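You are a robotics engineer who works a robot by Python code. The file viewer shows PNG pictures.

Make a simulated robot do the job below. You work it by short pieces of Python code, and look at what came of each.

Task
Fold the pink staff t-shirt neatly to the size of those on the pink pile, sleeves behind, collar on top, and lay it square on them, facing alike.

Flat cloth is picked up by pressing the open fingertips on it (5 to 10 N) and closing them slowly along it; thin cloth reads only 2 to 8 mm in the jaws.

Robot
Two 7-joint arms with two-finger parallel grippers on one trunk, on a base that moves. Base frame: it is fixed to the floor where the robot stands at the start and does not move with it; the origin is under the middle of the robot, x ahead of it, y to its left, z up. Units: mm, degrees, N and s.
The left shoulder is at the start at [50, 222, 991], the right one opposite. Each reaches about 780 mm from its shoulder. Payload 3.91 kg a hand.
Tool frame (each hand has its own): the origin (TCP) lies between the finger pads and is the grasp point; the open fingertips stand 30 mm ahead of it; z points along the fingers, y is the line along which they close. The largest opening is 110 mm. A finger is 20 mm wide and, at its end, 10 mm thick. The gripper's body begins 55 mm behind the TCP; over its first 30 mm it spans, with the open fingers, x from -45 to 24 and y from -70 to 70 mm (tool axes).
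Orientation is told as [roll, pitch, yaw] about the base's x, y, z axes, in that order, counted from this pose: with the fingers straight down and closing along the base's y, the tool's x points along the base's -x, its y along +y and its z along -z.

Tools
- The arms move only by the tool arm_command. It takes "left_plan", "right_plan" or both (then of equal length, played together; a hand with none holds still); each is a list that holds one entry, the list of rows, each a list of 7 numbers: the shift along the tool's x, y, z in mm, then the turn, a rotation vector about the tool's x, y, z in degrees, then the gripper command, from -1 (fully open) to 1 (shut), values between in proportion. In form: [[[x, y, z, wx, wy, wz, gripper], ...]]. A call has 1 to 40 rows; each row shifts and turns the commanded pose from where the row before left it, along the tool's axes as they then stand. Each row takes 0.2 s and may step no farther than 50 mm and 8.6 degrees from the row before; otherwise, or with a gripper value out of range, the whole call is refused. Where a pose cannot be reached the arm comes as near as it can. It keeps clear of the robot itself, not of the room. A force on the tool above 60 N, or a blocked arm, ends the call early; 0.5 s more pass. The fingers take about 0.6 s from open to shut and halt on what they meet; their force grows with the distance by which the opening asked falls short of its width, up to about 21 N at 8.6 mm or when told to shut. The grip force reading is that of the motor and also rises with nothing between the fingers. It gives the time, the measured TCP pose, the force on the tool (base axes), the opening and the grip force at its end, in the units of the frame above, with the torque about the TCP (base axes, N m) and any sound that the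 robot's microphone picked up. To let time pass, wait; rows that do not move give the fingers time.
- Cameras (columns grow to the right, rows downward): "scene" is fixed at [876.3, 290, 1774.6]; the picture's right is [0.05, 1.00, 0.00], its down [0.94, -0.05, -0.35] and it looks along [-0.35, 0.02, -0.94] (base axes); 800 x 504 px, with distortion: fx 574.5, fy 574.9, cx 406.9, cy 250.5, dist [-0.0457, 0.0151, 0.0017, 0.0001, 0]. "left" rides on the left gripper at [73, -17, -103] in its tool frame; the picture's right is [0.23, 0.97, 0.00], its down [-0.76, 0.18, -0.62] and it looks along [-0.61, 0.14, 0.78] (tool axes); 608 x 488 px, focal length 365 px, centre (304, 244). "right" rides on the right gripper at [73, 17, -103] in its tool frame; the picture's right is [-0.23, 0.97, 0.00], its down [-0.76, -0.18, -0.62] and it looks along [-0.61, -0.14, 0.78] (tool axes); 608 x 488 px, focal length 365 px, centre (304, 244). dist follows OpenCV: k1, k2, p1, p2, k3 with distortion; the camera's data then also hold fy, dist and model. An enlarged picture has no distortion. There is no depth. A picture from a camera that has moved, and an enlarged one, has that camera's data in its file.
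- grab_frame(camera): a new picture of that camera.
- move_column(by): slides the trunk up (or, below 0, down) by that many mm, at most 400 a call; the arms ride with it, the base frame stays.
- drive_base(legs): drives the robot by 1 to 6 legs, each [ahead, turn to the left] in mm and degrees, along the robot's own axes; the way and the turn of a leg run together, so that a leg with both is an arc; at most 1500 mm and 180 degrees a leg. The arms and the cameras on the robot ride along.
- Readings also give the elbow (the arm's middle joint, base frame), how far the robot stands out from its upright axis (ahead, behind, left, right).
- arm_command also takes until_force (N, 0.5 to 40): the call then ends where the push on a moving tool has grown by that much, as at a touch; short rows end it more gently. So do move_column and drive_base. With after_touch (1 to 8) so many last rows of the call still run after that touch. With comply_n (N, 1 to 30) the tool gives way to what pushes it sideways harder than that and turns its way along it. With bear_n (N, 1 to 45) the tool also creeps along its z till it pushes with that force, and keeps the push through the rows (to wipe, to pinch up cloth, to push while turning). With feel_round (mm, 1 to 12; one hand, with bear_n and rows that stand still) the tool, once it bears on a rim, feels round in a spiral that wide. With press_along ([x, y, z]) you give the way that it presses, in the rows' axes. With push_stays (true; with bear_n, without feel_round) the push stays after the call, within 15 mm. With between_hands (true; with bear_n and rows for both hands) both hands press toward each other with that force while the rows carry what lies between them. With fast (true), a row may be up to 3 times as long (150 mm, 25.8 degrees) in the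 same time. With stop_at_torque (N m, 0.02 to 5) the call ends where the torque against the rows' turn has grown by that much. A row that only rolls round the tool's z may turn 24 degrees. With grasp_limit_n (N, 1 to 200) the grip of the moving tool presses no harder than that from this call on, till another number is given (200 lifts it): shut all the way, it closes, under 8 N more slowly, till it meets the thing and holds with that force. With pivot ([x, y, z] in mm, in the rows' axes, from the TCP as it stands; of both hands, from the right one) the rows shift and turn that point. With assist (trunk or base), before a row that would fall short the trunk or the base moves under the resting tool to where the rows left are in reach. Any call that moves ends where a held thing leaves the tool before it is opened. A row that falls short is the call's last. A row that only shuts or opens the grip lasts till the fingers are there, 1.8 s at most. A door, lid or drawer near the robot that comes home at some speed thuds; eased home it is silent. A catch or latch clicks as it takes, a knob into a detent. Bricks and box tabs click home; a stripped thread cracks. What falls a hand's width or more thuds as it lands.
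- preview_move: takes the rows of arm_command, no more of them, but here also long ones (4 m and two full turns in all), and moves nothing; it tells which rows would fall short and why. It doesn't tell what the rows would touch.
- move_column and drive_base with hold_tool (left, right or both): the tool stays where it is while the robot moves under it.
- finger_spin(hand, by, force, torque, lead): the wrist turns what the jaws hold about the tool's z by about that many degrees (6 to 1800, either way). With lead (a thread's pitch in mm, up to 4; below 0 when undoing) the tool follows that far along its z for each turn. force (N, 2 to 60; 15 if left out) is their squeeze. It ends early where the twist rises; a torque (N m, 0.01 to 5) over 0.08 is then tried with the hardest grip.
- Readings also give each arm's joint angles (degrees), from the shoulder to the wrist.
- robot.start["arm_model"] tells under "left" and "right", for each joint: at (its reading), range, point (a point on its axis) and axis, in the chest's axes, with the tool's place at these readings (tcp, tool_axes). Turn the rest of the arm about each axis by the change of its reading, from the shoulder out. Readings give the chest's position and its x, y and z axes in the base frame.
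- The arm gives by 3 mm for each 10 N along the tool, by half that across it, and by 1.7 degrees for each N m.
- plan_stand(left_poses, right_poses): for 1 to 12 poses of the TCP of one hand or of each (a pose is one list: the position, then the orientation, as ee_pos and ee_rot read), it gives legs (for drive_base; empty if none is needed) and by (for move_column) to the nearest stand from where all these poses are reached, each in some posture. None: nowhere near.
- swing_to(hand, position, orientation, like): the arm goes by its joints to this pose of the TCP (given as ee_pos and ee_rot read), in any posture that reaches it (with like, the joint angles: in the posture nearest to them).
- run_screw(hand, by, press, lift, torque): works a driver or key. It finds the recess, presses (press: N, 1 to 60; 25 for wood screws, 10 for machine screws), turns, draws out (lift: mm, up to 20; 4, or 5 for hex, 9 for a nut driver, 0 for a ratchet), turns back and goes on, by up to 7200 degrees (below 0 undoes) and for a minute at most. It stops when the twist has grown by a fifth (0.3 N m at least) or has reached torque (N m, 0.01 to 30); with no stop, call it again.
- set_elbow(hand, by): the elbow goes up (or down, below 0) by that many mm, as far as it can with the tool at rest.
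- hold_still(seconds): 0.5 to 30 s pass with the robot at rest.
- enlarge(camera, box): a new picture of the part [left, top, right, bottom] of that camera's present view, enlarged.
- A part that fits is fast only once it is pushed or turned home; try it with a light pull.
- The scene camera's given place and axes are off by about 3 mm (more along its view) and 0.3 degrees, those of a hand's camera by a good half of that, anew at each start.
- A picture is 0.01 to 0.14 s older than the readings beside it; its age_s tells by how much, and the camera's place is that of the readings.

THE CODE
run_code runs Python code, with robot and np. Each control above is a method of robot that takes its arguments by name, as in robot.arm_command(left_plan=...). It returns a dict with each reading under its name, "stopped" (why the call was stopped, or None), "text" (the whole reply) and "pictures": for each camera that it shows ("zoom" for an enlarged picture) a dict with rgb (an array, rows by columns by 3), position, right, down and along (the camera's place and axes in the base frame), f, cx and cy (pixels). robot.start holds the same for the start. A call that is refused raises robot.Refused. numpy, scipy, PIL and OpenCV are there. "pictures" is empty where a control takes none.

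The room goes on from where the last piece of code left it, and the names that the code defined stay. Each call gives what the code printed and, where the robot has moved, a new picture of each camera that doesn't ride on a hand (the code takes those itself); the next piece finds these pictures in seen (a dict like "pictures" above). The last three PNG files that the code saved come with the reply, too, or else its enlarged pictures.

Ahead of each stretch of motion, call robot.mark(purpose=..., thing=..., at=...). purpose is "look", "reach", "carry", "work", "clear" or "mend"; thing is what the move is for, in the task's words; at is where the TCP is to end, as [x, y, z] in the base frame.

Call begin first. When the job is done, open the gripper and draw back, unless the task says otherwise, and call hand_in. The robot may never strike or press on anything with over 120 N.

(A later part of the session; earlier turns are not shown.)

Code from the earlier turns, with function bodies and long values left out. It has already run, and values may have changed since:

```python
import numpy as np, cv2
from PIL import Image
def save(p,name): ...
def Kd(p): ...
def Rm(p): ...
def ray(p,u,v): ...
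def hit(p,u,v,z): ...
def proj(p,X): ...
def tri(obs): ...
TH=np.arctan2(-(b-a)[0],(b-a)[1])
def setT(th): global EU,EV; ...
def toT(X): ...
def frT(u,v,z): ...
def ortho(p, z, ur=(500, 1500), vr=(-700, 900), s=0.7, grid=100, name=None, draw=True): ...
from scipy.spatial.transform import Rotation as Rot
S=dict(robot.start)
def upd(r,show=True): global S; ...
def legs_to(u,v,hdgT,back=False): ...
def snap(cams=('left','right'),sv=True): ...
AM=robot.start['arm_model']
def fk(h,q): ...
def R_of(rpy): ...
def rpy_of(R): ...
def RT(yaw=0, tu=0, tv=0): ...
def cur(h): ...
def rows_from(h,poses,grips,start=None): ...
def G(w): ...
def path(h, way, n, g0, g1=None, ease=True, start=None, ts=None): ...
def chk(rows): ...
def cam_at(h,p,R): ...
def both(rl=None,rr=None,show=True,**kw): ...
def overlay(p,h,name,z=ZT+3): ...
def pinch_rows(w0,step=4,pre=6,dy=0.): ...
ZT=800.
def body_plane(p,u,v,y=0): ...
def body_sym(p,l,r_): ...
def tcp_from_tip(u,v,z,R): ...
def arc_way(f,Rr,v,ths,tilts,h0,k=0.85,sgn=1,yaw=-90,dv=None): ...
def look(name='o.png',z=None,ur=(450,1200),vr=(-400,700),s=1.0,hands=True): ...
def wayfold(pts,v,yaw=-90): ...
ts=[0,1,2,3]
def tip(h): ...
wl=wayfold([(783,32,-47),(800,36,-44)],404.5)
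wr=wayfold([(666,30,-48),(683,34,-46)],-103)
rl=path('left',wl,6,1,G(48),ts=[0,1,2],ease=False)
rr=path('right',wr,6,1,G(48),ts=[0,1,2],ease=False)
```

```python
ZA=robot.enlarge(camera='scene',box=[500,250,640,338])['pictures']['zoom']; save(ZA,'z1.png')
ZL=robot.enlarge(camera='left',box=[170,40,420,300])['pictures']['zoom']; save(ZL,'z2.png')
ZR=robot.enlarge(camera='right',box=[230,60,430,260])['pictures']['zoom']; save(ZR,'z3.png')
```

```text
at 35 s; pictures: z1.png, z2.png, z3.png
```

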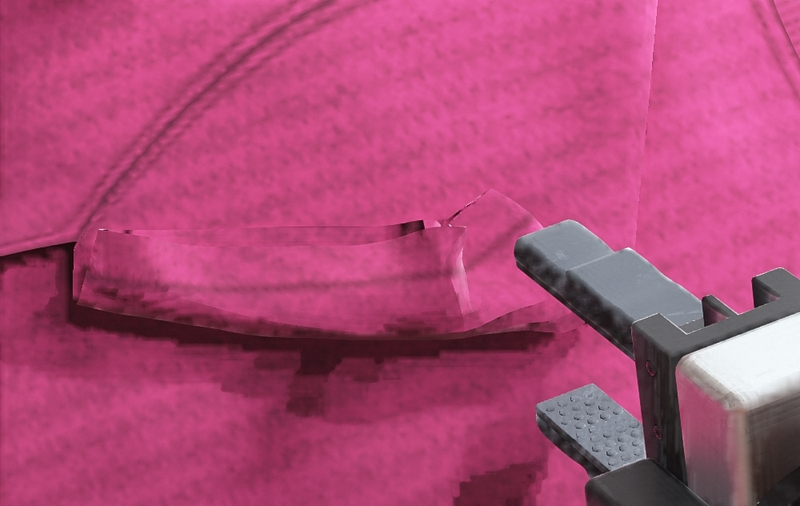

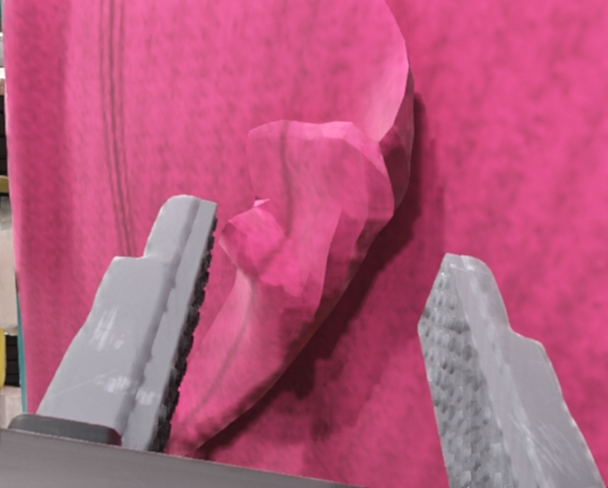

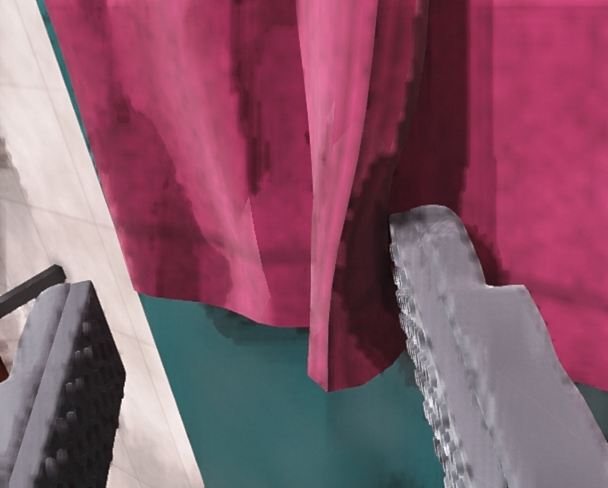

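```python
for nm,obs in {'kink':[(ZA,466,229),(ZL,250,130)],'tip':[(ZA,489,190),(ZL,220,235)],'notch':[(ZA,447,225),(ZL,262,200)],'kink2':[(ZA,468,290),(ZL,352,123)]}.items():
    X,e=tri(obs); print(nm,toT(X),e)
for z in (806,820,835): print(z,[toT(hit(ZA,u,v,z))[:2] for u,v in((99,229),(75,300),(280,245),(280,338),(466,229),(489,190),(580,328))])
for h in ('left','right'):
    p,R=cur(h); print(h,[toT(p+R@np.array([0,s*24,30])) for s in(-1,1)])
```

```text
kink [756.6 407.8 809.6] [9.7, 9.7]
tip [763.3 398.4 835.8] [4.7, 4.7]
notch [759.2 396.1 811.1] [2.0, 2.0]
kink2 [768.6 411.4 780.5] [11.0, 11.0]
806 [array([723.4, 294.9]), array([741.6, 278.6]), array([747.7, 345.3]), array([774.5, 332.6]), array([763.1, 401.7]), array([754.3, 414.1]), array([803.8, 420.3])]
820 [array([726.3, 290.8]), array([744.2, 274.8]), array([750.2, 340.5]), array([776.7, 328. ]), array([765.5, 396.1]), array([756.7, 408.3]), array([805.5, 414.4])]
835 [array([729.4, 286.5]), array([747. , 270.7]), array([752.9, 335.4]), array([779. , 323.1]), array([767.9, 390. ]), array([759.3, 402.1]), array([807.4, 408.1])]
left [array([783.7, 405.3, 852. ]), array([818.2, 405.3, 818.6])]
right [array([ 667. , -102.9,  851.1]), array([ 700.2, -103. ,  816.4])]
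at 35 s; pictures: none, as the robot has not moved
```

```python
def TP(u,v,h,yaw=-90,tu=0,tv=0):
    R=RT(yaw,tu,tv); return (tcp_from_tip(u,v,ZT+h,R),R)
def setg(rows,ws):
    for i,row in enumerate(rows): 
        w=ws[min(i,len(ws)-1)]; row[6]=G(w)
    return rows
a=[TP(790,400,58,tu=-33),TP(750,385,50,tu=-12),TP(734,380,13,tu=0)]
rl1=setg(path('left',a,8,0,ts=[0,1,2,3]),[48,44,30,15,0])
b=[TP(790,362,12),TP(848,344,13)]
rl2=setg(path('left',b,8,0,start=a[-1],ts=[0,1,2]),[0])
c=[TP(700,-103,27,tu=-32),TP(725,-103,20,tu=-15),TP(775,-103,17,tu=0),TP(810,-103,45,tu=0)]
rr=setg(path('right',c,16,0,ts=[0,1,2,3,4]),[48]*10+[42])
rl=rl1+rl2; print(chk(rl),chk(rr))
robot.mark(purpose='work',thing='pink staff t-shirt (smooth near cuff and hem)',at=list(b[-1][0]))
both(rl,rr)
P9=look()
```

```text
(25.5, 9.5) (14.0, 5.2)
Traceback (most recent call last):
  File "code23", line 16, in <module>
    both(rl,rr)
    ~~~~^^^^^^^
  File "code11", line 9, in both
    return upd(robot.arm_command(**a,**kw),show)
               ~~~~~~~~~~~~~~~~~^^^^^^^^^^
Refused: row 4 steps farther than a row can; nothing moved
at 35 s; pictures: scene
```

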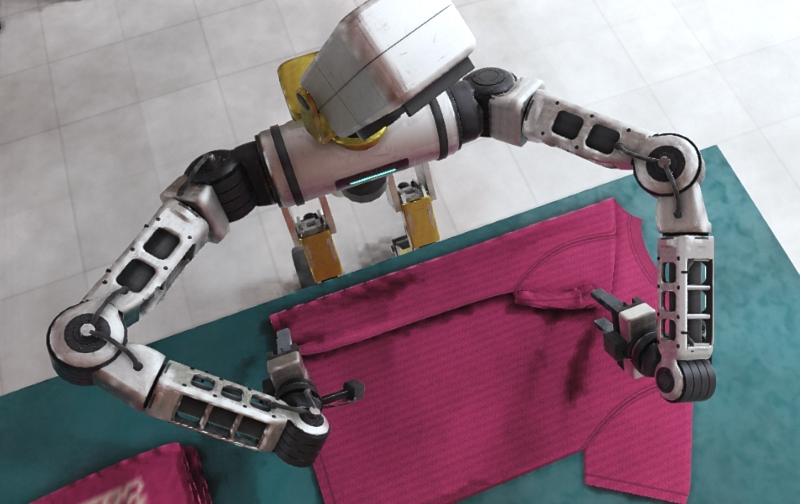

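```python
rl1=setg(path('left',a,10,0,ts=[0,1,2,3]),[48,48,40,28,14,0])
rr=setg(path('right',c,18,0,ts=[0,1,2,3,4]),[48]*12+[42])
rl=rl1+rl2; print(chk(rl),chk(rr))
both(rl,rr)
P9=look()
```

```text
(21.7, 7.7) (12.4, 4.6)
t 38.7 stopped: None
  left T [847.6 343.1 843.1] rot [-0.4, 0.0, -72.6] F [-1.1, 0.6, 0.1] w 0.0 g 17.2 q [-51.9, 137.1, 46.5, 102.2, 114.8, -71.2, -45.4] elb [ 640.9  523.7 1119. ]
  right T [ 809.2 -103.5  875.7] rot [0.1, 0.5, -72.4] F [-0.3, -0.9, 0.1] w 42.1 g 0.0 q [127.7, 48.1, -122.4, 110.8, -67.8, 79.0, -36.7] elb [ 624.9 -322.6 1111. ]
  base T [400.7 109.3] hdg -0.3 chest z 989.8 out [500.0, 290.0, 490.0, 500.0]
at 39 s; pictures: scene, o.png, hands.png
```

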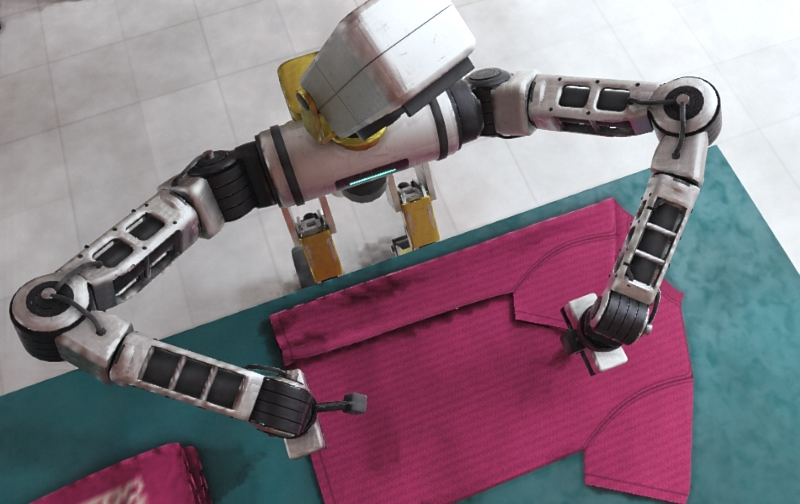

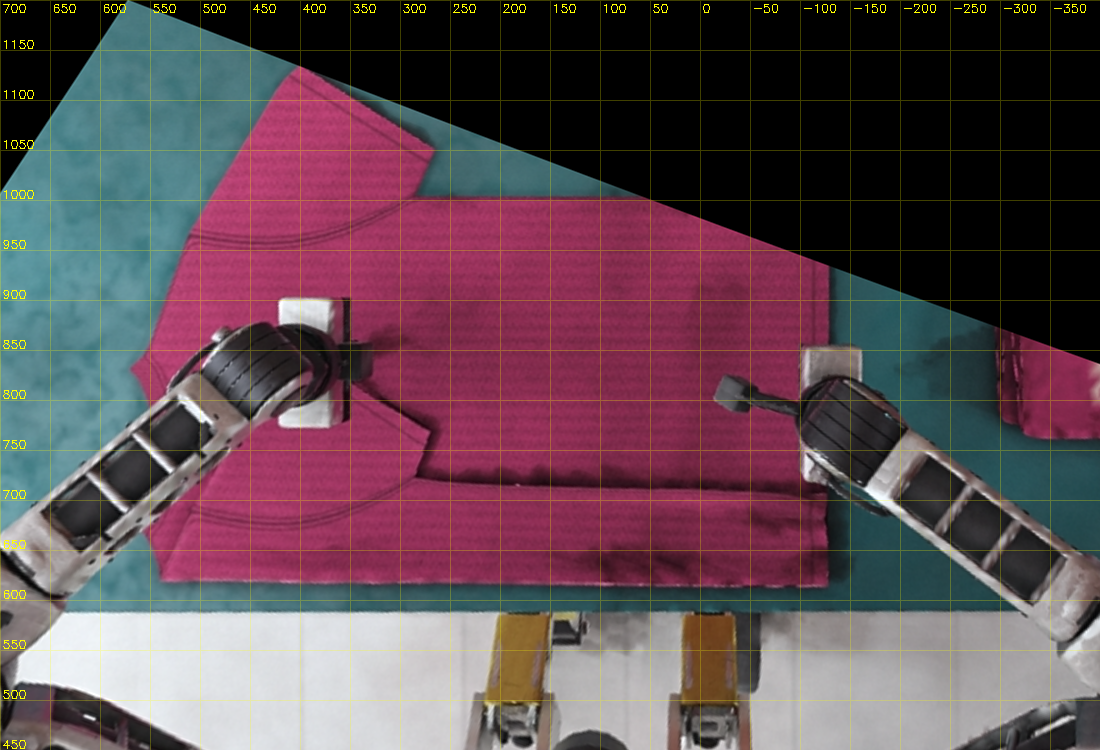

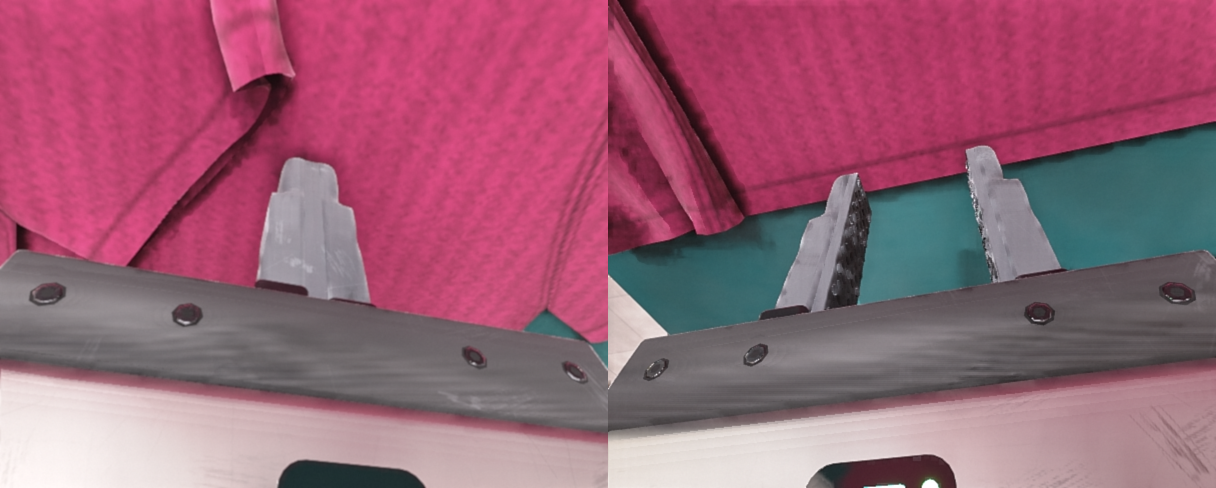

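```python
ortho(P9['left'],ZT+12,ur=(720,920),vr=(260,460),s=3.5,grid=20,name='z1.png')
ZR=robot.enlarge(camera='right',box=[0,60,240,260])['pictures']['zoom']; save(ZR,'z2.png')
ZA=robot.enlarge(camera='scene',box=[255,285,395,373])['pictures']['zoom']; save(ZA,'z3.png')
for z in (808,820,830): print(z,[toT(hit(P9['left'],u,v,z))[:2] for u,v in((231,92),(294,75),(270,75),(212,0),(276,0))])
```

```text
808 [array([814. , 370.8]), array([835.2, 381.7]), array([826.9, 379.8]), array([805.1, 397.5]), array([824.9, 402.1])]
820 [array([815.5, 374.7]), array([834.9, 384.6]), array([827.3, 382.9]), array([807.4, 399.1]), array([825.5, 403.3])]
830 [array([816.8, 377.9]), array([834.6, 387.1]), array([827.7, 385.5]), array([809.4, 400.4]), array([826. , 404.3])]
at 39 s; pictures: z1.png, z2.png, z3.png
```

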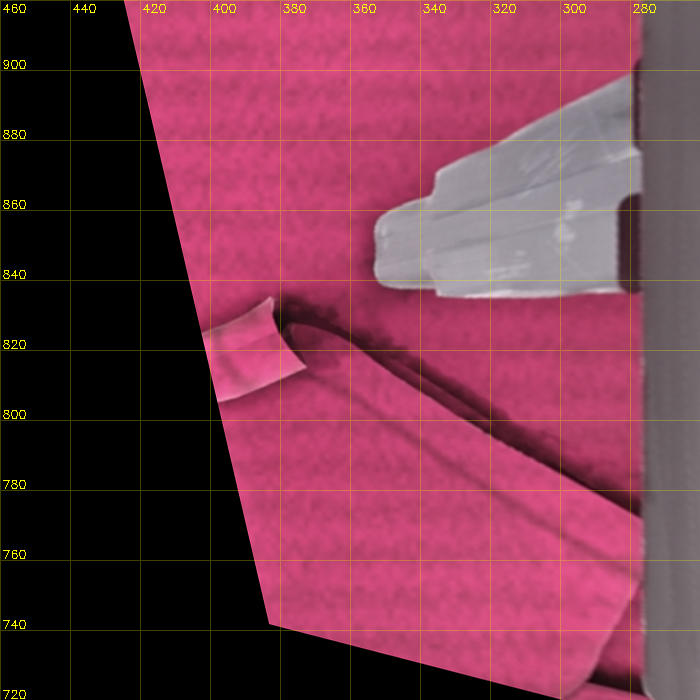

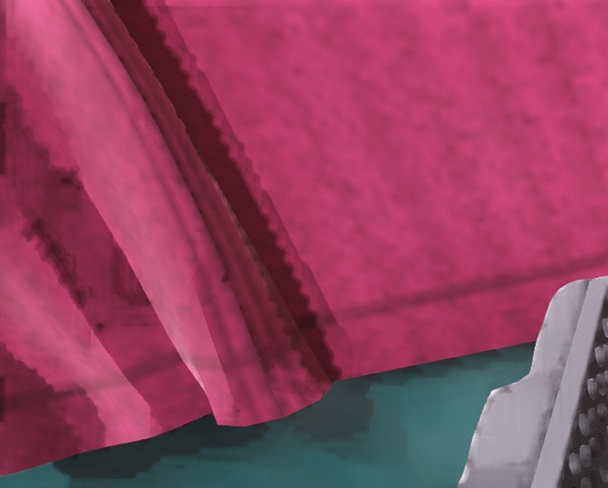

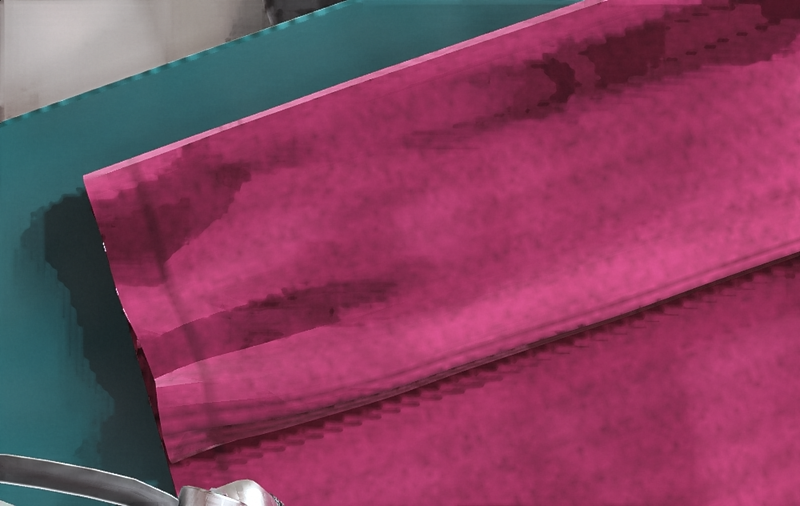

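```python
W1=36
a=[TP(875,355,45),TP(1006,403,40)]; c=[TP(894,-106,40)]
rl=setg(path('left',a,7,0,ts=[0,1,3]),[0,12,24,W1]); rr=setg(path('right',c,7,0),[W1])
print(chk(rl),chk(rr))
robot.mark(purpose='reach',thing='pink staff t-shirt (far sleeve and hem corner)',at=list(frT(1088,403,ZT+36)))
both(rl,rr,show=False)
upd(robot.drive_base(legs=[[80,0]]))
P10=look()
for h in('left','right'): overlay(P10[h],h,h+'.png')
Image.fromarray(np.hstack([np.array(Image.open('left.png')),np.array(Image.open('right.png'))])).save('hands.png')
```

```text
(35.3, 0.2) (14.9, 0.1)
NOT RUN: left hand would fall short: row 6, 7 (row 6: joint 1, 2 at its end (1 is at the shoulder); short by 10.0 mm and 0.0 degrees; another posture of the arm reaches the last pose; with assist the robot looks for a place from which the rows are in reach)
t 41.8 stopped: stopped in leg 1: the robot was blocked (trunk on something outside, left, 0.80 m up); the commanded pose is now the measured one
  left T [914.3 344.1 842.9] rot [-0.2, -0.1, -72.4] F [-0.8, -0.2, 0.1] w 0.0 g 16.6 q [-51.8, 136.9, 46.5, 102.4, 114.5, -71.0, -45.3] elb [ 706.3  525.1 1119. ]
  right T [ 876.4 -103.2  875.3] rot [0.1, 0.5, -72.3] F [-0.1, -1.3, 0.0] w 42.1 g 0.1 q [127.7, 48.1, -122.4, 110.8, -67.8, 79.0, -36.7] elb [ 692.  -322.8 1111. ]
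  base T [473.2 109.9] hdg 0.0 chest z 989.7 out [500.0, 290.0, 490.0, 500.0]
at 42 s; pictures: scene, left.png, right.png, hands.png
```

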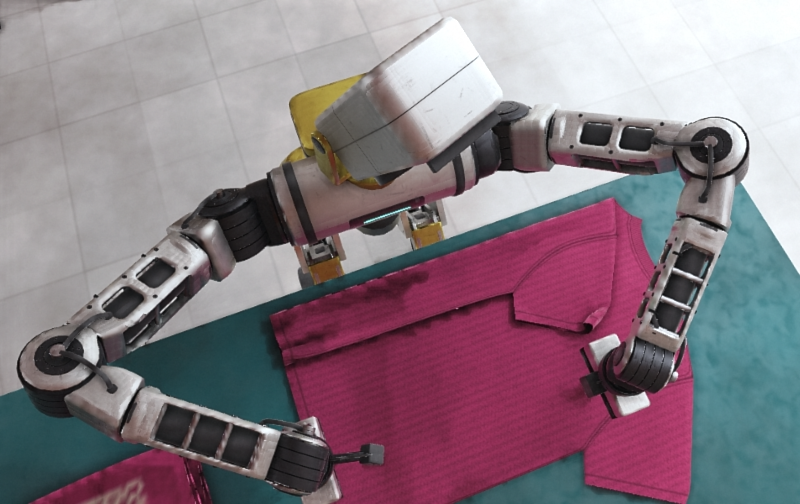

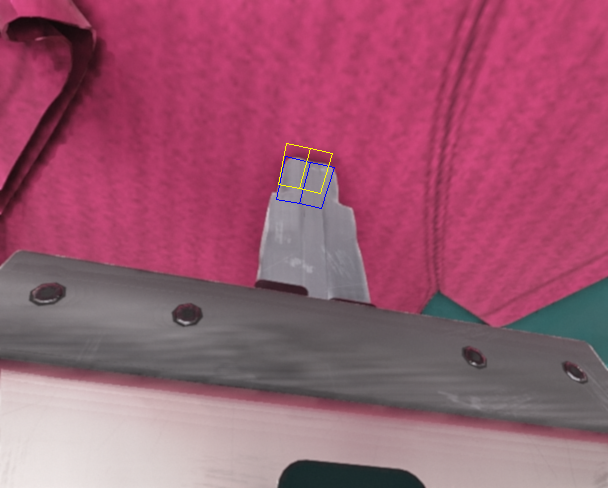

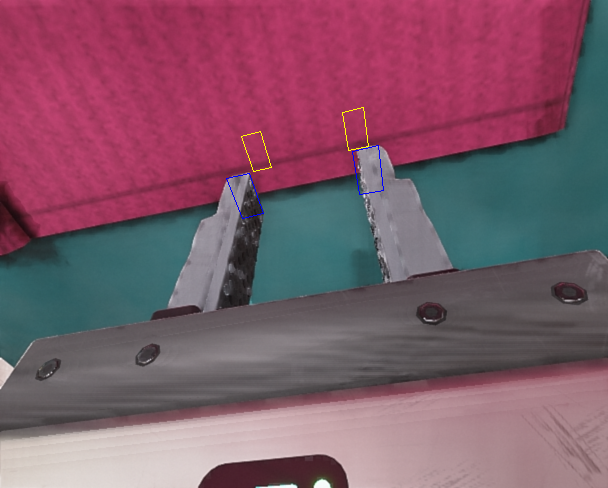

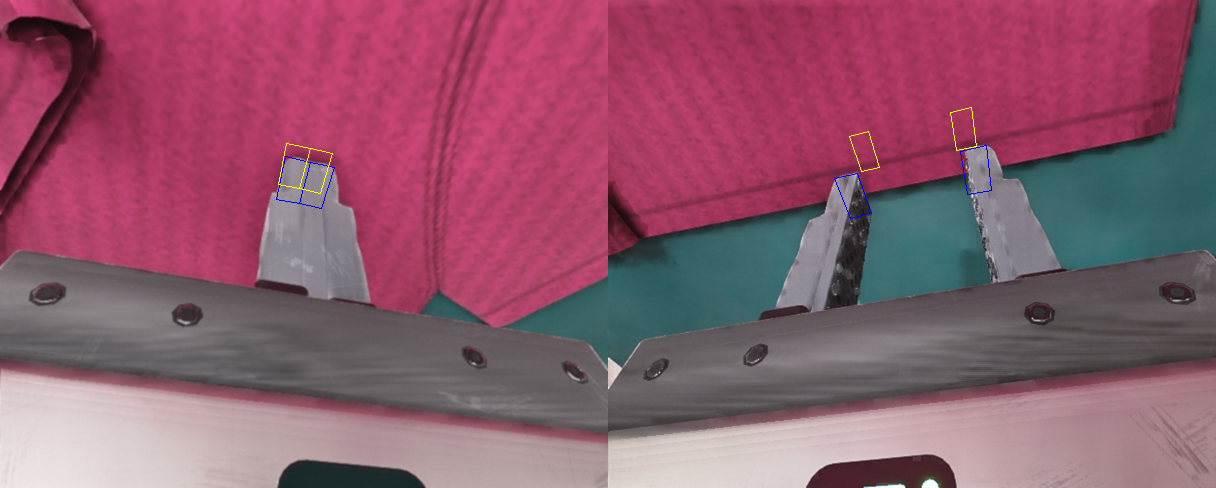

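```python
from scipy.optimize import least_squares
print(S['chest position'],toT(S['chest position']),S['chest axes'])
def chest(u=None,v=None,h=None,z=991):
    if u is None: return np.array(S['chest position'],float),np.array(S['chest axes'],float).T
    return frT(u,v,z),Rot.from_rotvec([0,0,TH+np.radians(h)]).as_matrix()
def fkw(h,q,C):
    p,R,pts=fk(h,q); return C[0]+C[1]@p,C[1]@R,C[0]+pts@C[1].T
def ik(h,p,R,q0,C,w=0.02,marg=2):
    lo,hi=np.array(AM[h]['range']).T; lo=lo+marg;hi=hi-marg; q0=np.clip(np.array(q0,float),lo+.01,hi-.01)
    def f(q):
        a,A,_=fkw(h,q,C); return np.r_[a-p,3*Rot.from_matrix(A@R.T).as_rotvec(degrees=True),w*(q-q0)]
    s=least_squares(f,q0,bounds=(lo,hi),xtol=1e-5,ftol=1e-6); e=f(s.x)
    return s.x,float(np.linalg.norm(e[:6]))
C=chest()
q=np.array(S['left_joint angles']); print(toT(fkw('left',q,C)[0]),toT(S['left_ee_pos']))
for tgt in (TP(1086,403,12),TP(1086,403,110),TP(1040,403,120),TP(900,400,130)):
    for q0 in ([110,20,-122,40,114,-71,-45],[110,20,-122,40,-66,71,135],[110,20,122,40,66,71,-45]):
        s,e=ik('left',*tgt,q0,C); print(toT(tgt[0]),s,round(e,1),toT(fkw('left',s,C)[2][3]))
```

```text
[413.8, 245.8, 989.7] [468.5 110.1 989.7] [[0.9542, 0.299, -0.0001], [-0.299, 0.9542, 0.0], [0.0001, 0.0, 1.0]]
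[914.2 344.1 843.3] [914.3 344.1 842.9]
[1086.  403.  842.] [ 102.3   21.3 -119.9   32.9  117.5  -86.5  -82.3] 0.0 [ 798.1  424.1 1040.4]
[1086.  403.  842.] [ 102.3   21.4 -119.9   32.9  -62.5   86.5   97.7] 0.0 [ 798.1  424.1 1040.4]
[1086.  403.  842.] [101.2  -7.5 115.4  32.9  64.   86.9  67.9] 0.0 [ 812.3  311.1 1039. ]
[1086.  403.  940.] [ 106.    10.7 -118.8    8.7  117.6 -101.6  -93.1] 1.0 [ 805.8  370.1 1061.8]
[1086.  403.  940.] [ 106.    10.7 -118.7    8.7  -62.4  101.6   86.9] 1.0 [ 805.8  370.1 1061.9]
[1086.  403.  940.] [105.8   3.  115.7   8.9  61.5 101.4  78.8] 1.0 [ 806.3  365.5 1062.3]
[1040.  403.  950.] [ 118.3   29.5 -120.    50.4  118.1  -94.5  -74.4] 0.0 [ 759.4  463.3 1107.8]
[1040.  403.  950.] [ 118.3   29.5 -120.    50.4  -61.8   94.6  105.6] 0.0 [ 759.4  463.3 1107.8]
[1040.  403.  950.] [115.  -15.7 111.4  50.4  62.8  94.9  58.7] 0.0 [ 786.2  269.5 1106.1]
[900. 400. 960.] [ 135.2   53.2 -120.7   96.7  116.   -94.5  -52.5] 0.0 [ 661.7  560.1 1118.8]
[900. 400. 960.] [ 135.2   53.2 -120.7   96.7  -64.    94.5  127.5] 0.0 [ 661.7  560.1 1118.8]
[900. 400. 960.] [149.8 -21.  143.8  96.7  35.2  71.6  51.7] 0.0 [ 674.4  236.4 1225.5]
at 42 s; pictures: none, as the robot has not moved
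```

```python
def swing_sim(h,q0,q1,C):
    for s in np.linspace(0,1,11):
        qq=q0+(q1-q0)*s; p,R,pts=fkw(h,qq,C); print(round(s,1),'tcp',toT(p),'z',toT(R[:,2]*100),'elb',toT(pts[3]),'wr',toT(pts[5]))
A0=TP(985,420,140); A1=TP(1040,403,120)
qa,e=ik('left',*A0,q,C); qb,e2=ik('left',*A1,[118,29,-120,50,118,-94,-74],C); print(qa,e,qb,e2)
swing_sim('left',qa,qb,C)
print(robot.plan_stand(left_poses=[list(TP(1086,403,2)[0])+list(rpy_of(RT(-90)))])['text'])
for tg in (TP(1086,403,10),TP(1070,403,10),TP(1086,403,10,yaw=0,tu=25),TP(1086,403,10,yaw=-60,tu=10,tv=-17)):
    print(robot.preview_move(left_plan=[path('left',[tg],12,0)])['text'])
```

```text
[-49.2 141.2  51.6  69.5 122.  -92.2 -69.2] 0.013495465621657161 [ 118.3   29.5 -120.    50.4  118.1  -94.6  -74.4] 0.000114171581467663
0.0 tcp [985. 420. 970.] z [   0.    0. -100.] elb [ 710.2  506.2 1138.4] wr [ 984.9  420.1 1160. ]
0.1 tcp [ 942.7  558.1 1010.3] z [  9.4   1.  -99.6] elb [ 640.4  552.7 1149.8] wr [ 924.8  556.3 1199.5]
0.2 tcp [ 877.1  661.2 1002.2] z [ 15.6  -6.1 -98.6] elb [ 577.8  590.  1127.9] wr [ 847.4  672.8 1189.5]
0.3 tcp [824.5 715.8 947.5] z [ 20.  -19.9 -95.9] elb [ 537.6  615.8 1080.5] wr [ 786.4  753.5 1129.7]
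0.4 tcp [809.3 718.6 870.7] z [ 21.6 -37.  -90.4] elb [ 528.9  628.6 1022.1] wr [ 768.2  788.8 1042.4]
0.5 tcp [834.1 677.3 803.4] z [ 18.1 -52.8 -83. ] elb [552.9 628.  969.9] wr [799.6 777.6 961. ]
0.6 tcp [883.8 607.7 767.5] z [  8.9 -62.8 -77.3] elb [602.1 614.2 939.2] wr [866.7 727.  914.5]
0.7 tcp [938.1 530.  769.1] z [ -3.1 -63.  -77.6] elb [662.7 588.8 939.7] wr [943.9 649.8 916.5]
0.8 tcp [984.2 462.9 802.7] z [-11.8 -51.9 -84.7] elb [718.1 553.6 973. ] wr [1006.5  561.5  963.6]
0.9 tcp [1018.6  419.2  862.6] z [-11.4 -29.9 -94.8] elb [ 753.7  511.  1033. ] wr [1040.1  476.  1042.7]
1.0 tcp [1040.  403.  950.] z [   0.    0. -100.] elb [ 759.5  463.3 1107.7] wr [1039.9  403.1 1140. ]
legs: [[0.0, -90.0], [-75.0, 0.0], [0.0, 60.0]]
by: -100.0
left hand would fall short: row 8, 9, 10, 11, 12 (row 8: joint 1, 2 at its end (1 is at the shoulder); short by 7.0 mm and 0.0 degrees; another posture of the arm reaches the last pose; with assist the robot looks for a place from which the rows are in reach)
left hand would fall short: row 9, 10, 11, 12 (row 9: joint 1, 2 at its end (1 is at the shoulder); short by 9.0 mm and 0.0 degrees; another posture of the arm reaches the last pose; with assist the robot looks for a place from which the rows are in reach)
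every row is in reach
left hand would fall short: row 12 (row 12: joint 1, 2 at its end (1 is at the shoulder); short by 9.0 mm and 1.0 degrees; another posture of the arm reaches the last pose; with assist the robot looks for a place from which the rows are in reach)
at 42 s; pictures: scene
```

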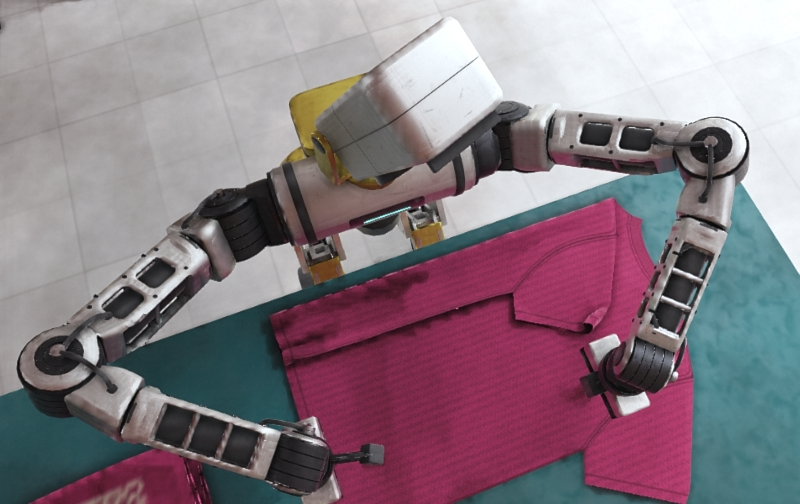

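```python
def follow(h,poses,q0,C,pr=True):
    q=np.array(q0,float); worst=0
    for p,R in poses:
        q,e=ik(h,p,R,q,C); worst=max(worst,e)
        if pr: print('  ',toT(p),q.round(),round(e,1),'elb',toT(fkw(h,q,C)[2][3]).round())
    return q,worst
C2=chest(298,110,0)
for yaw in (0,-179):
    print(yaw)
    q1,_=follow('left',[TP(1000,380,50,yaw=(yaw-90)/2,tu=10),TP(1100,397,8,yaw=yaw,tu=20),TP(1060,397,100,yaw=yaw,tu=28),TP(985,397,150,yaw=yaw,tu=35)],q,C)
    follow('left',[TP(815,397,150,yaw=yaw,tu=35),TP(750,397,100,yaw=yaw,tu=48),TP(705,397,25,yaw=yaw,tu=55)],q1,C2)
    rows=path('left',[TP(960,365,45,yaw=-90+(yaw+90)*0.3,tu=6),TP(1100,397,14,yaw=yaw,tu=20)],15,0); print(chk(rows),robot.preview_move(left_plan=[rows])['text'])
for nm,(u,v) in {'corner':(565,130),'side':(587,0),'hem':(35,237)}.items(): print(nm,toT(hit(P10['right'],u,v,ZT+3)))
p=P10['scene']; ortho(p,ZT+3,ur=(980,1160),vr=(240,500),s=3,grid=20,name='o.png');
```

```text
0
   [994.8 380.  879.5] [-50. 141.  43.  87. 116. -66. -12.] 0.0 elb [ 712.  510. 1131.]
   [1089.7  397.   836.2] [-64. 145.  46.  70. 111. -53.  27.] 6.7 elb [ 752.  491. 1088.]
   [1045.9  397.   926.5] [-48. 138.  45.  86. 105. -56.  35.] 0.0 elb [ 699.  521. 1134.]
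   [967.8 397.  974.6] [-31. 125.  43. 109.  95. -61.  47.] 0.0 elb [ 626.  568. 1138.]
   [797.8 397.  974.6] [-31. 125.  43. 109.  95. -60.  47.] 0.0 elb [ 456.  567. 1139.]
   [727.7 397.  920.1] [-30. 103.  40. 137.  62. -63.  66.] 0.0 elb [ 402.  619. 1053.]
   [680.4 397.  842.2] [-34.  87.  27. 142.  40. -55.  64.] 30.7 elb [359. 630. 976.]
(15.6, 7.5) every row is in reach
-179
   [994.8 380.  879.5] [-55. 137.  52.  87. 110. -71. -99.] 0.0 elb [ 715.  523. 1110.]
   [1089.7  397.   836.2] [ -64.  145.   46.   70.  111.  -53. -152.] 6.7 elb [ 752.  491. 1088.]
   [1045.9  397.   926.5] [ -48.  138.   45.   86.  105.  -56. -144.] 0.0 elb [ 699.  521. 1134.]
   [967.8 397.  974.6] [ -31.  125.   43.  109.   95.  -61. -132.] 0.0 elb [ 626.  568. 1138.]
   [797.8 397.  974.6] [ -31.  125.   43.  109.   95.  -60. -132.] 0.0 elb [ 456.  567. 1139.]
   [727.7 397.  920.1] [ -30.  103.   40.  137.   62.  -63. -113.] 0.0 elb [ 402.  619. 1053.]
   [680.4 397.  842.2] [ -34.   87.   27.  142.   40.  -55. -116.] 30.6 elb [359. 630. 975.]
(15.6, 7.5) every row is in reach
corner [1003.4 -125.2  803. ]
side [1001.   -69.7  803. ]
hem [ 704.  -124.1  803. ]
at 42 s; pictures: scene, o.png
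```

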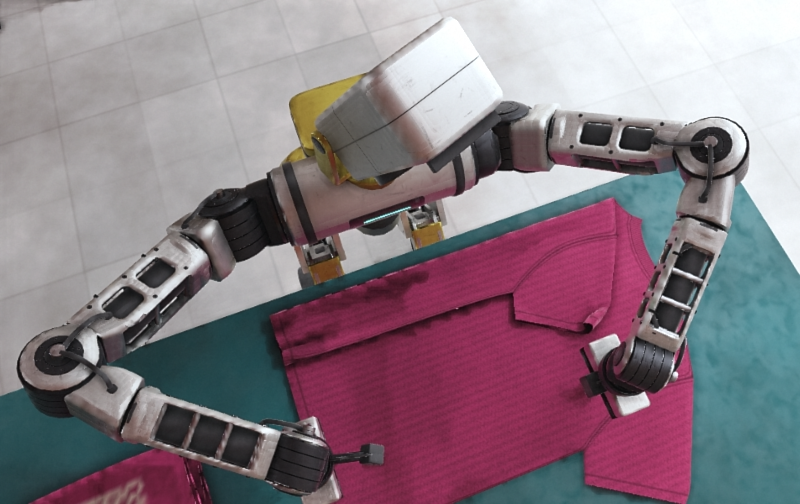

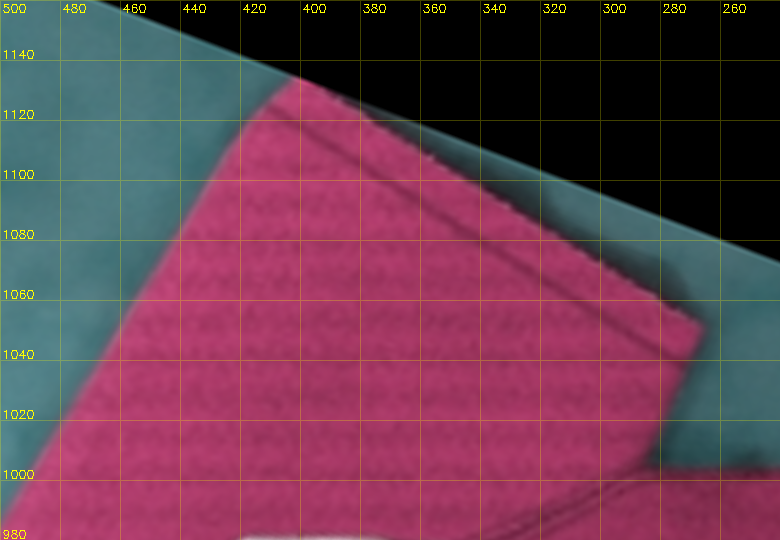

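```python
WL=40; WR=36
rl=setg(path('left',[TP(965,365,45,yaw=-118,tu=7),TP(1075,394,32,yaw=-170,tu=21),TP(1102,398,13,yaw=-179,tu=24)],15,0),[0,0,10,20,30,WL])
rr=setg(path('right',[TP(955,-104,36),TP(973,-104,9)],15,0),[42,WR])
print(chk(rl),chk(rr))
robot.mark(purpose='reach',thing='pink staff t-shirt (far sleeve and hem corner)',at=list(TP(1102,398,13,yaw=-179,tu=24)[0]))
r=both(rl,rr); assert r is not None
def handview():
    p=snap(('left','right'),sv=False)
    for h in('left','right'): overlay(p[h],h,'_'+h+'.jpg')
    Image.fromarray(np.hstack([np.array(Image.open('_left.jpg')),np.array(Image.open('_right.jpg'))])).save('hands.png'); return p
P11=handview()
```

```text
(15.7, 7.5) (8.9, 0.1)
t 45.3 stopped: None
  left T [1090.2  397.6  840.9] rot [0.1, 24.0, -161.6] F [-2.2, -0.4, -0.2] w 40.3 g 0.0 q [-66.6, 142.8, 52.8, 71.5, 102.8, -54.7, -148.6] elb [ 750.7  499.6 1076. ]
  right T [ 972.4 -103.9  839.5] rot [-0.1, 0.0, -72.3] F [-0.8, 0.9, 1.6] w 36.1 g 0.0 q [116.0, 36.2, -122.2, 85.8, -67.5, 76.5, -49.3] elb [ 747.2 -274.1 1089. ]
  base T [473.3 110. ] hdg 0.0 chest z 989.2 out [670.0, 290.0, 460.0, 460.0]
at 45 s; pictures: scene, hands.png
```

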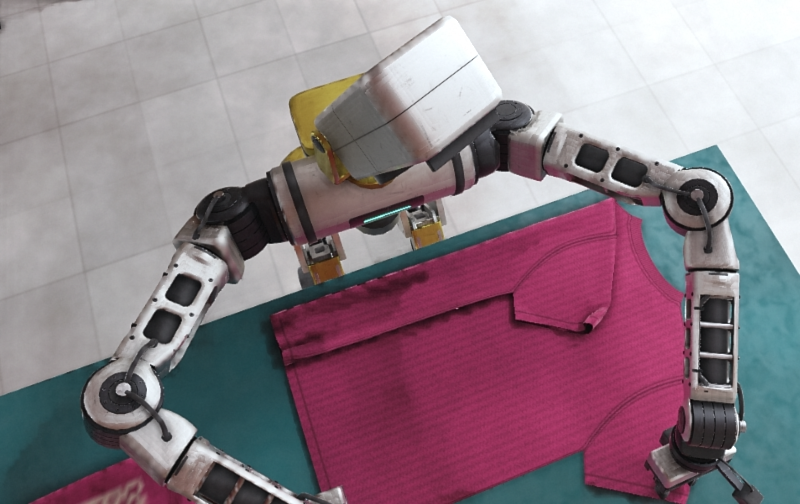

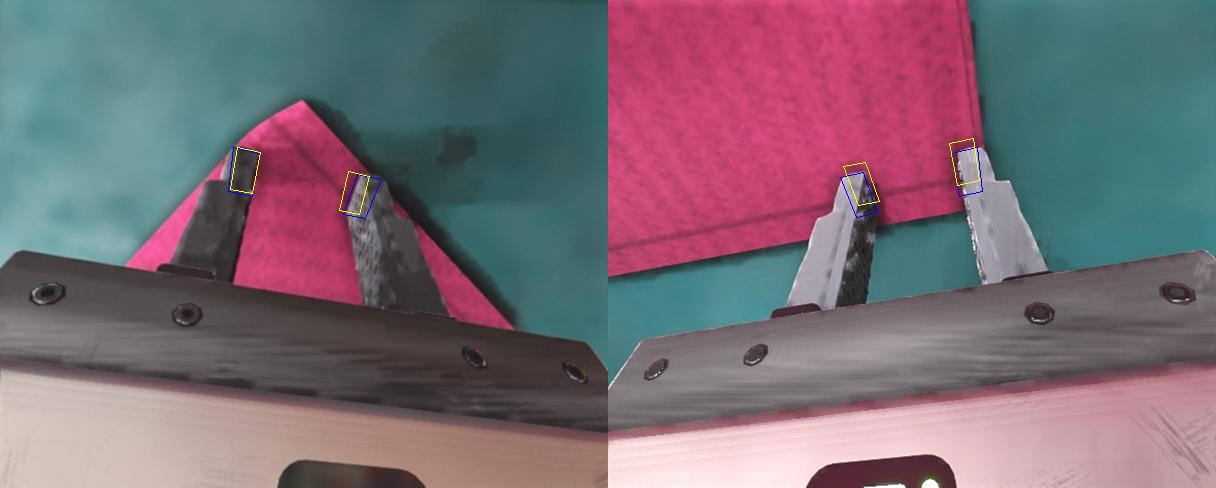

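```python
def pinch2(w0,n=7,pre=5,dy=0.,wend=12):
    rows=[[0,0,0,0,0,0,G(w0)] for _ in range(pre)]; wp=w0
    for w in np.linspace(w0,wend,n+1)[1:]:
        rows.append([0,dy*(wp-w)/2,0,0,0,0,G(w)]); wp=w
    rows+=[[0,dy*(wp-5)/2,0,0,0,0,1.0],[0,0,0,0,0,0,1.0],[0,0,0,0,0,0,1.0]]
    return [[float(x) for x in r] for r in rows]
rl=pinch2(WL); rr=pinch2(WR,dy=-1)
robot.mark(purpose='reach',thing='pink staff t-shirt (pinch far sleeve and hem corner)',at=list(frT(1093,398,834)))
r=upd(robot.arm_command(left_plan=[rl],right_plan=[rr],bear_n=7))
print(tip('left'),tip('right'))
P12=look()
```

```text
t 48.4 stopped: None
  left T [1095.2  397.1  833.3] rot [0.3, 24.6, -161.8] F [-4.6, -0.6, 8.7] w 4.3 g 6.2 q [-67.2, 143.9, 51.1, 70.0, 104.4, -52.4, -149.7] elb [ 754.3  494.2 1074. ]
  right T [ 957.7 -103.6  832.7] rot [0.3, 0.1, -72.4] F [1.6, 1.0, 5.4] w 4.6 g 20.9 q [116.4, 38.2, -122.6, 90.6, -69.1, 75.1, -46.5] elb [ 741.  -283.7 1088. ]
  base T [473.3 110. ] hdg 0.0 chest z 989.2 out [670.0, 290.0, 460.0, 470.0]
[1107.6  397.1  806. ] [ 957.9 -103.5  802.7]
at 48 s; pictures: scene, o.png, hands.png
```

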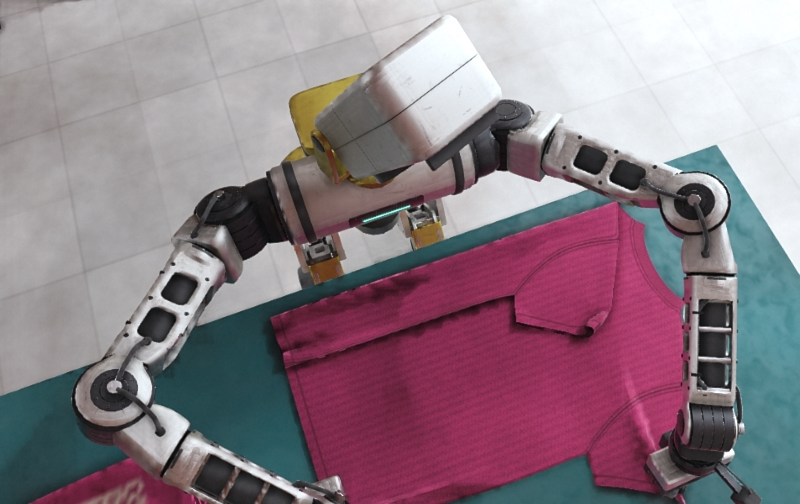

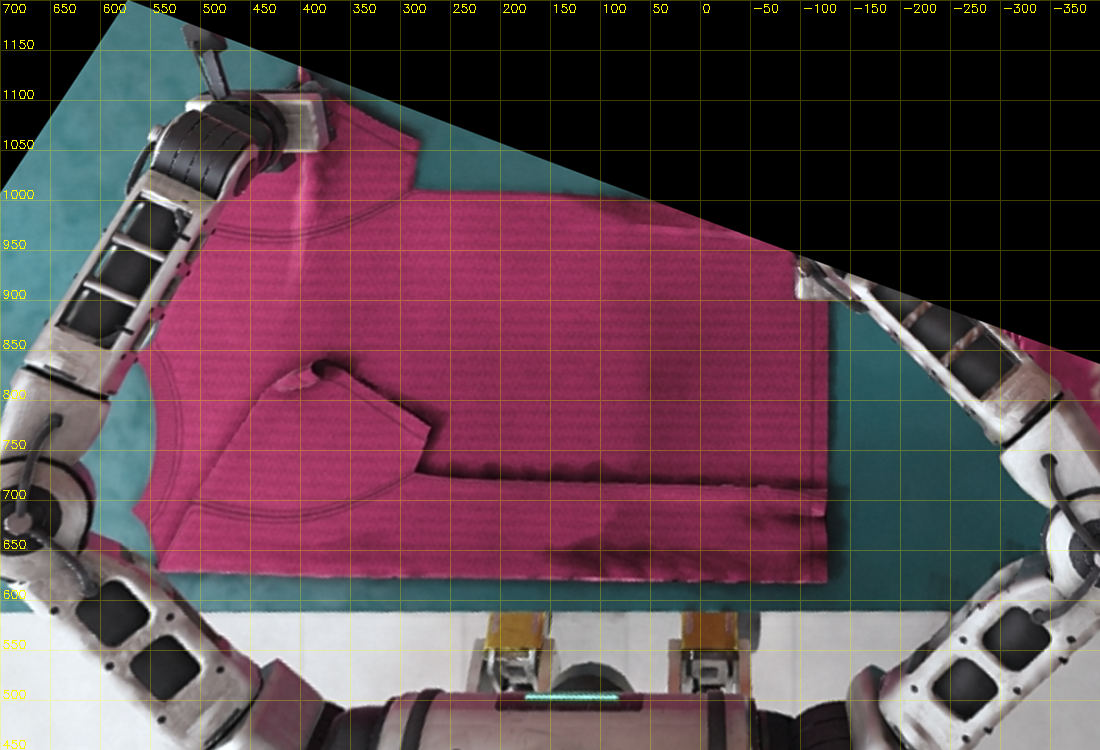

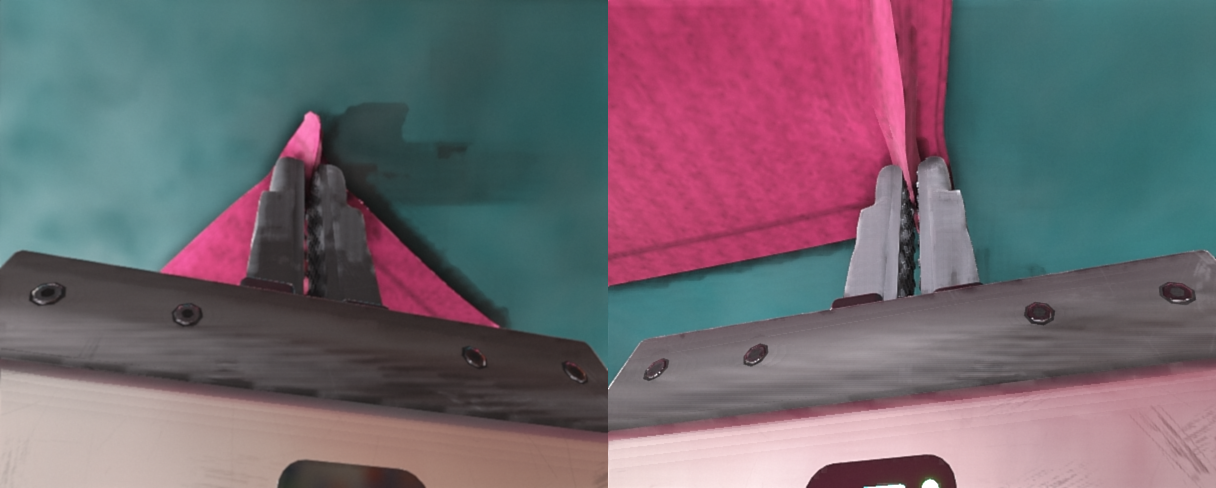

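```python
rl=path('left',[TP(1098,397,45,yaw=-179,tu=25),TP(1070,397,95,yaw=-179,tu=28),TP(1028,397,130,yaw=-179,tu=33)],10,1,ts=[0,1,2,3])
rr=path('right',[TP(952,-103.5,22,tu=3),TP(937,-103.5,40,tu=10),TP(910,-103.5,52,tu=18)],10,1,ts=[0,1,2,3])
print(chk(rl),chk(rr))
robot.mark(purpose='work',thing='pink staff t-shirt (fold far side)',at=list(TP(800,397,130,yaw=-179,tu=33)[0]))
r=both(rl,rr); assert r is not None
P13=look()
```

```text
(22.3, 1.6) (10.0, 2.6)
t 50.8 stopped: None
  left T [1012.   397.6  951.4] rot [0.6, 32.5, -161.2] F [-1.1, 0.9, 0.1] w 4.2 g 5.8 q [-41.3, 130.7, 46.1, 98.0, 97.3, -57.8, -136.3] elb [ 665.5  548.4 1135. ]
  right T [ 899.8 -103.9  877.6] rot [17.6, 0.1, -72.7] F [0.0, 0.9, -1.0] w 4.4 g 21.1 q [129.7, 51.6, -123.3, 119.1, -85.4, 69.9, -27.2] elb [ 677.4 -336.  1108. ]
  base T [473.3 110. ] hdg 0.0 chest z 990.4 out [570.0, 290.0, 510.0, 520.0]
at 51 s; pictures: scene, o.png, hands.png
```

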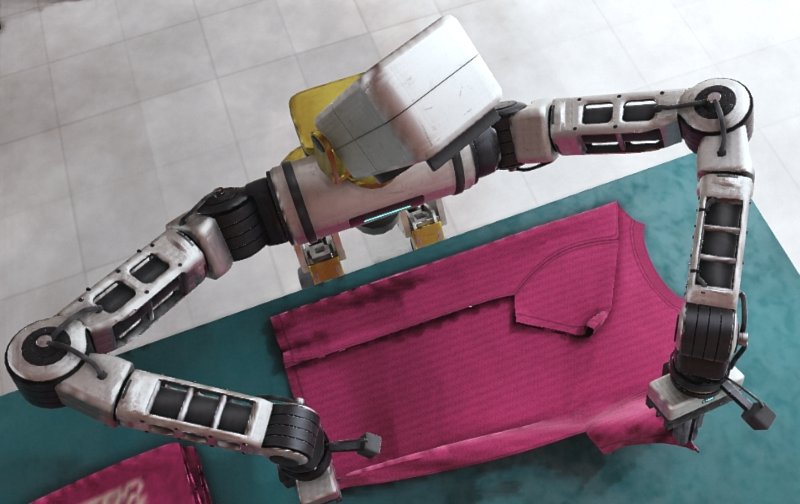

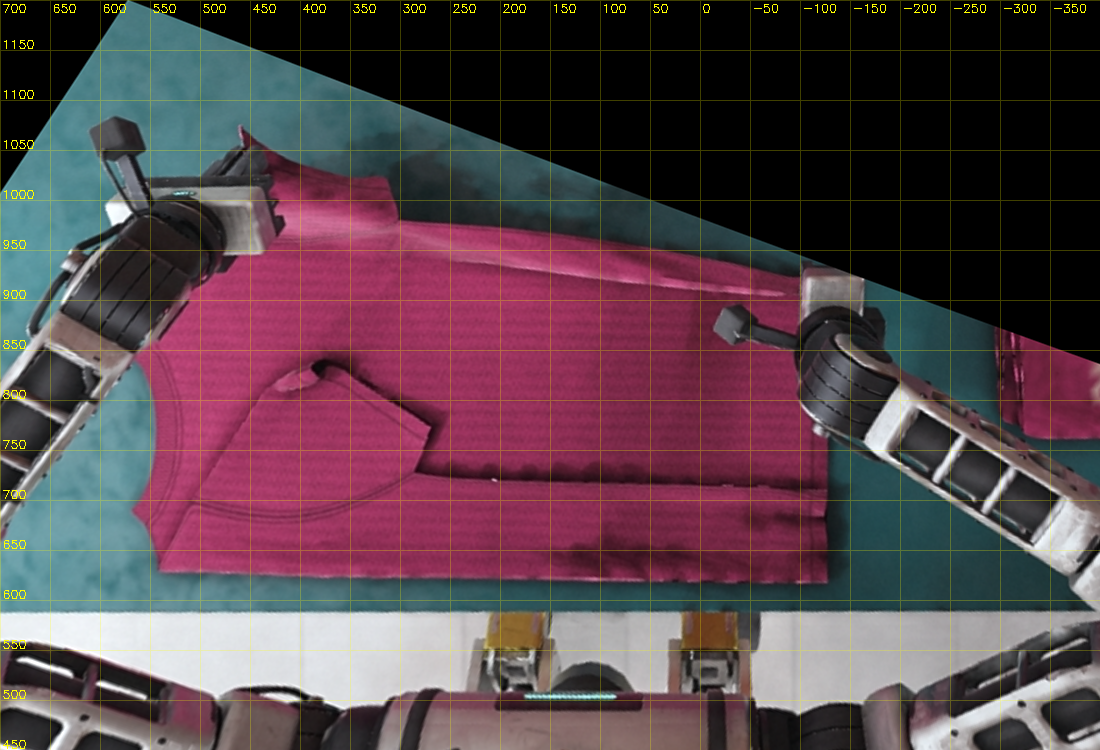

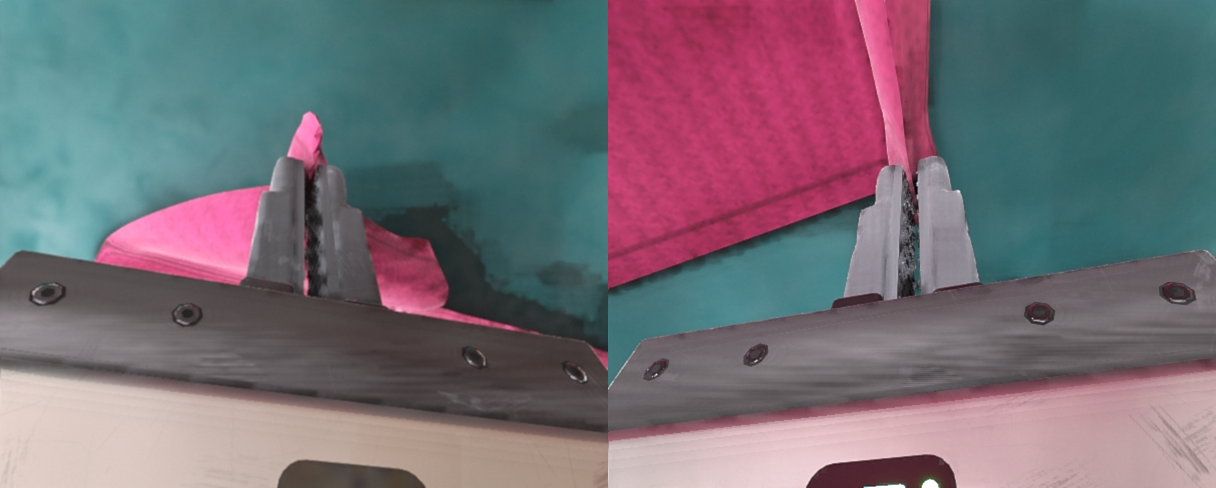

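```python
r=upd(robot.drive_base(legs=[[-230,0]],hold_tool='right')); assert r['stopped'] is None
print(tip('left'),tip('right'))
P14=look()
```

```text
t 56.6 stopped: None
  left T [778.7 398.  951.3] rot [0.7, 32.4, -161.2] F [-2.0, 0.3, 0.2] w 4.3 g 6.1 q [-41.4, 130.9, 46.3, 97.6, 97.6, -58.0, -136.6] elb [ 431.4  547.7 1134. ]
  right T [ 896.1 -103.8  876.9] rot [17.8, -0.1, -72.7] F [-0.2, 0.5, -0.2] w 4.4 g 20.9 q [106.0, 18.7, -115.0, 43.9, -72.3, 71.4, -67.3] elb [ 562.7 -190.8 1060. ]
  base T [237.8 110.3] hdg -0.3 chest z 989.0 out [700.0, 290.0, 510.0, 370.0]
[794.8 398.  926. ] [ 905.3 -103.9  848.3]
at 57 s; pictures: scene, o.png, hands.png
```

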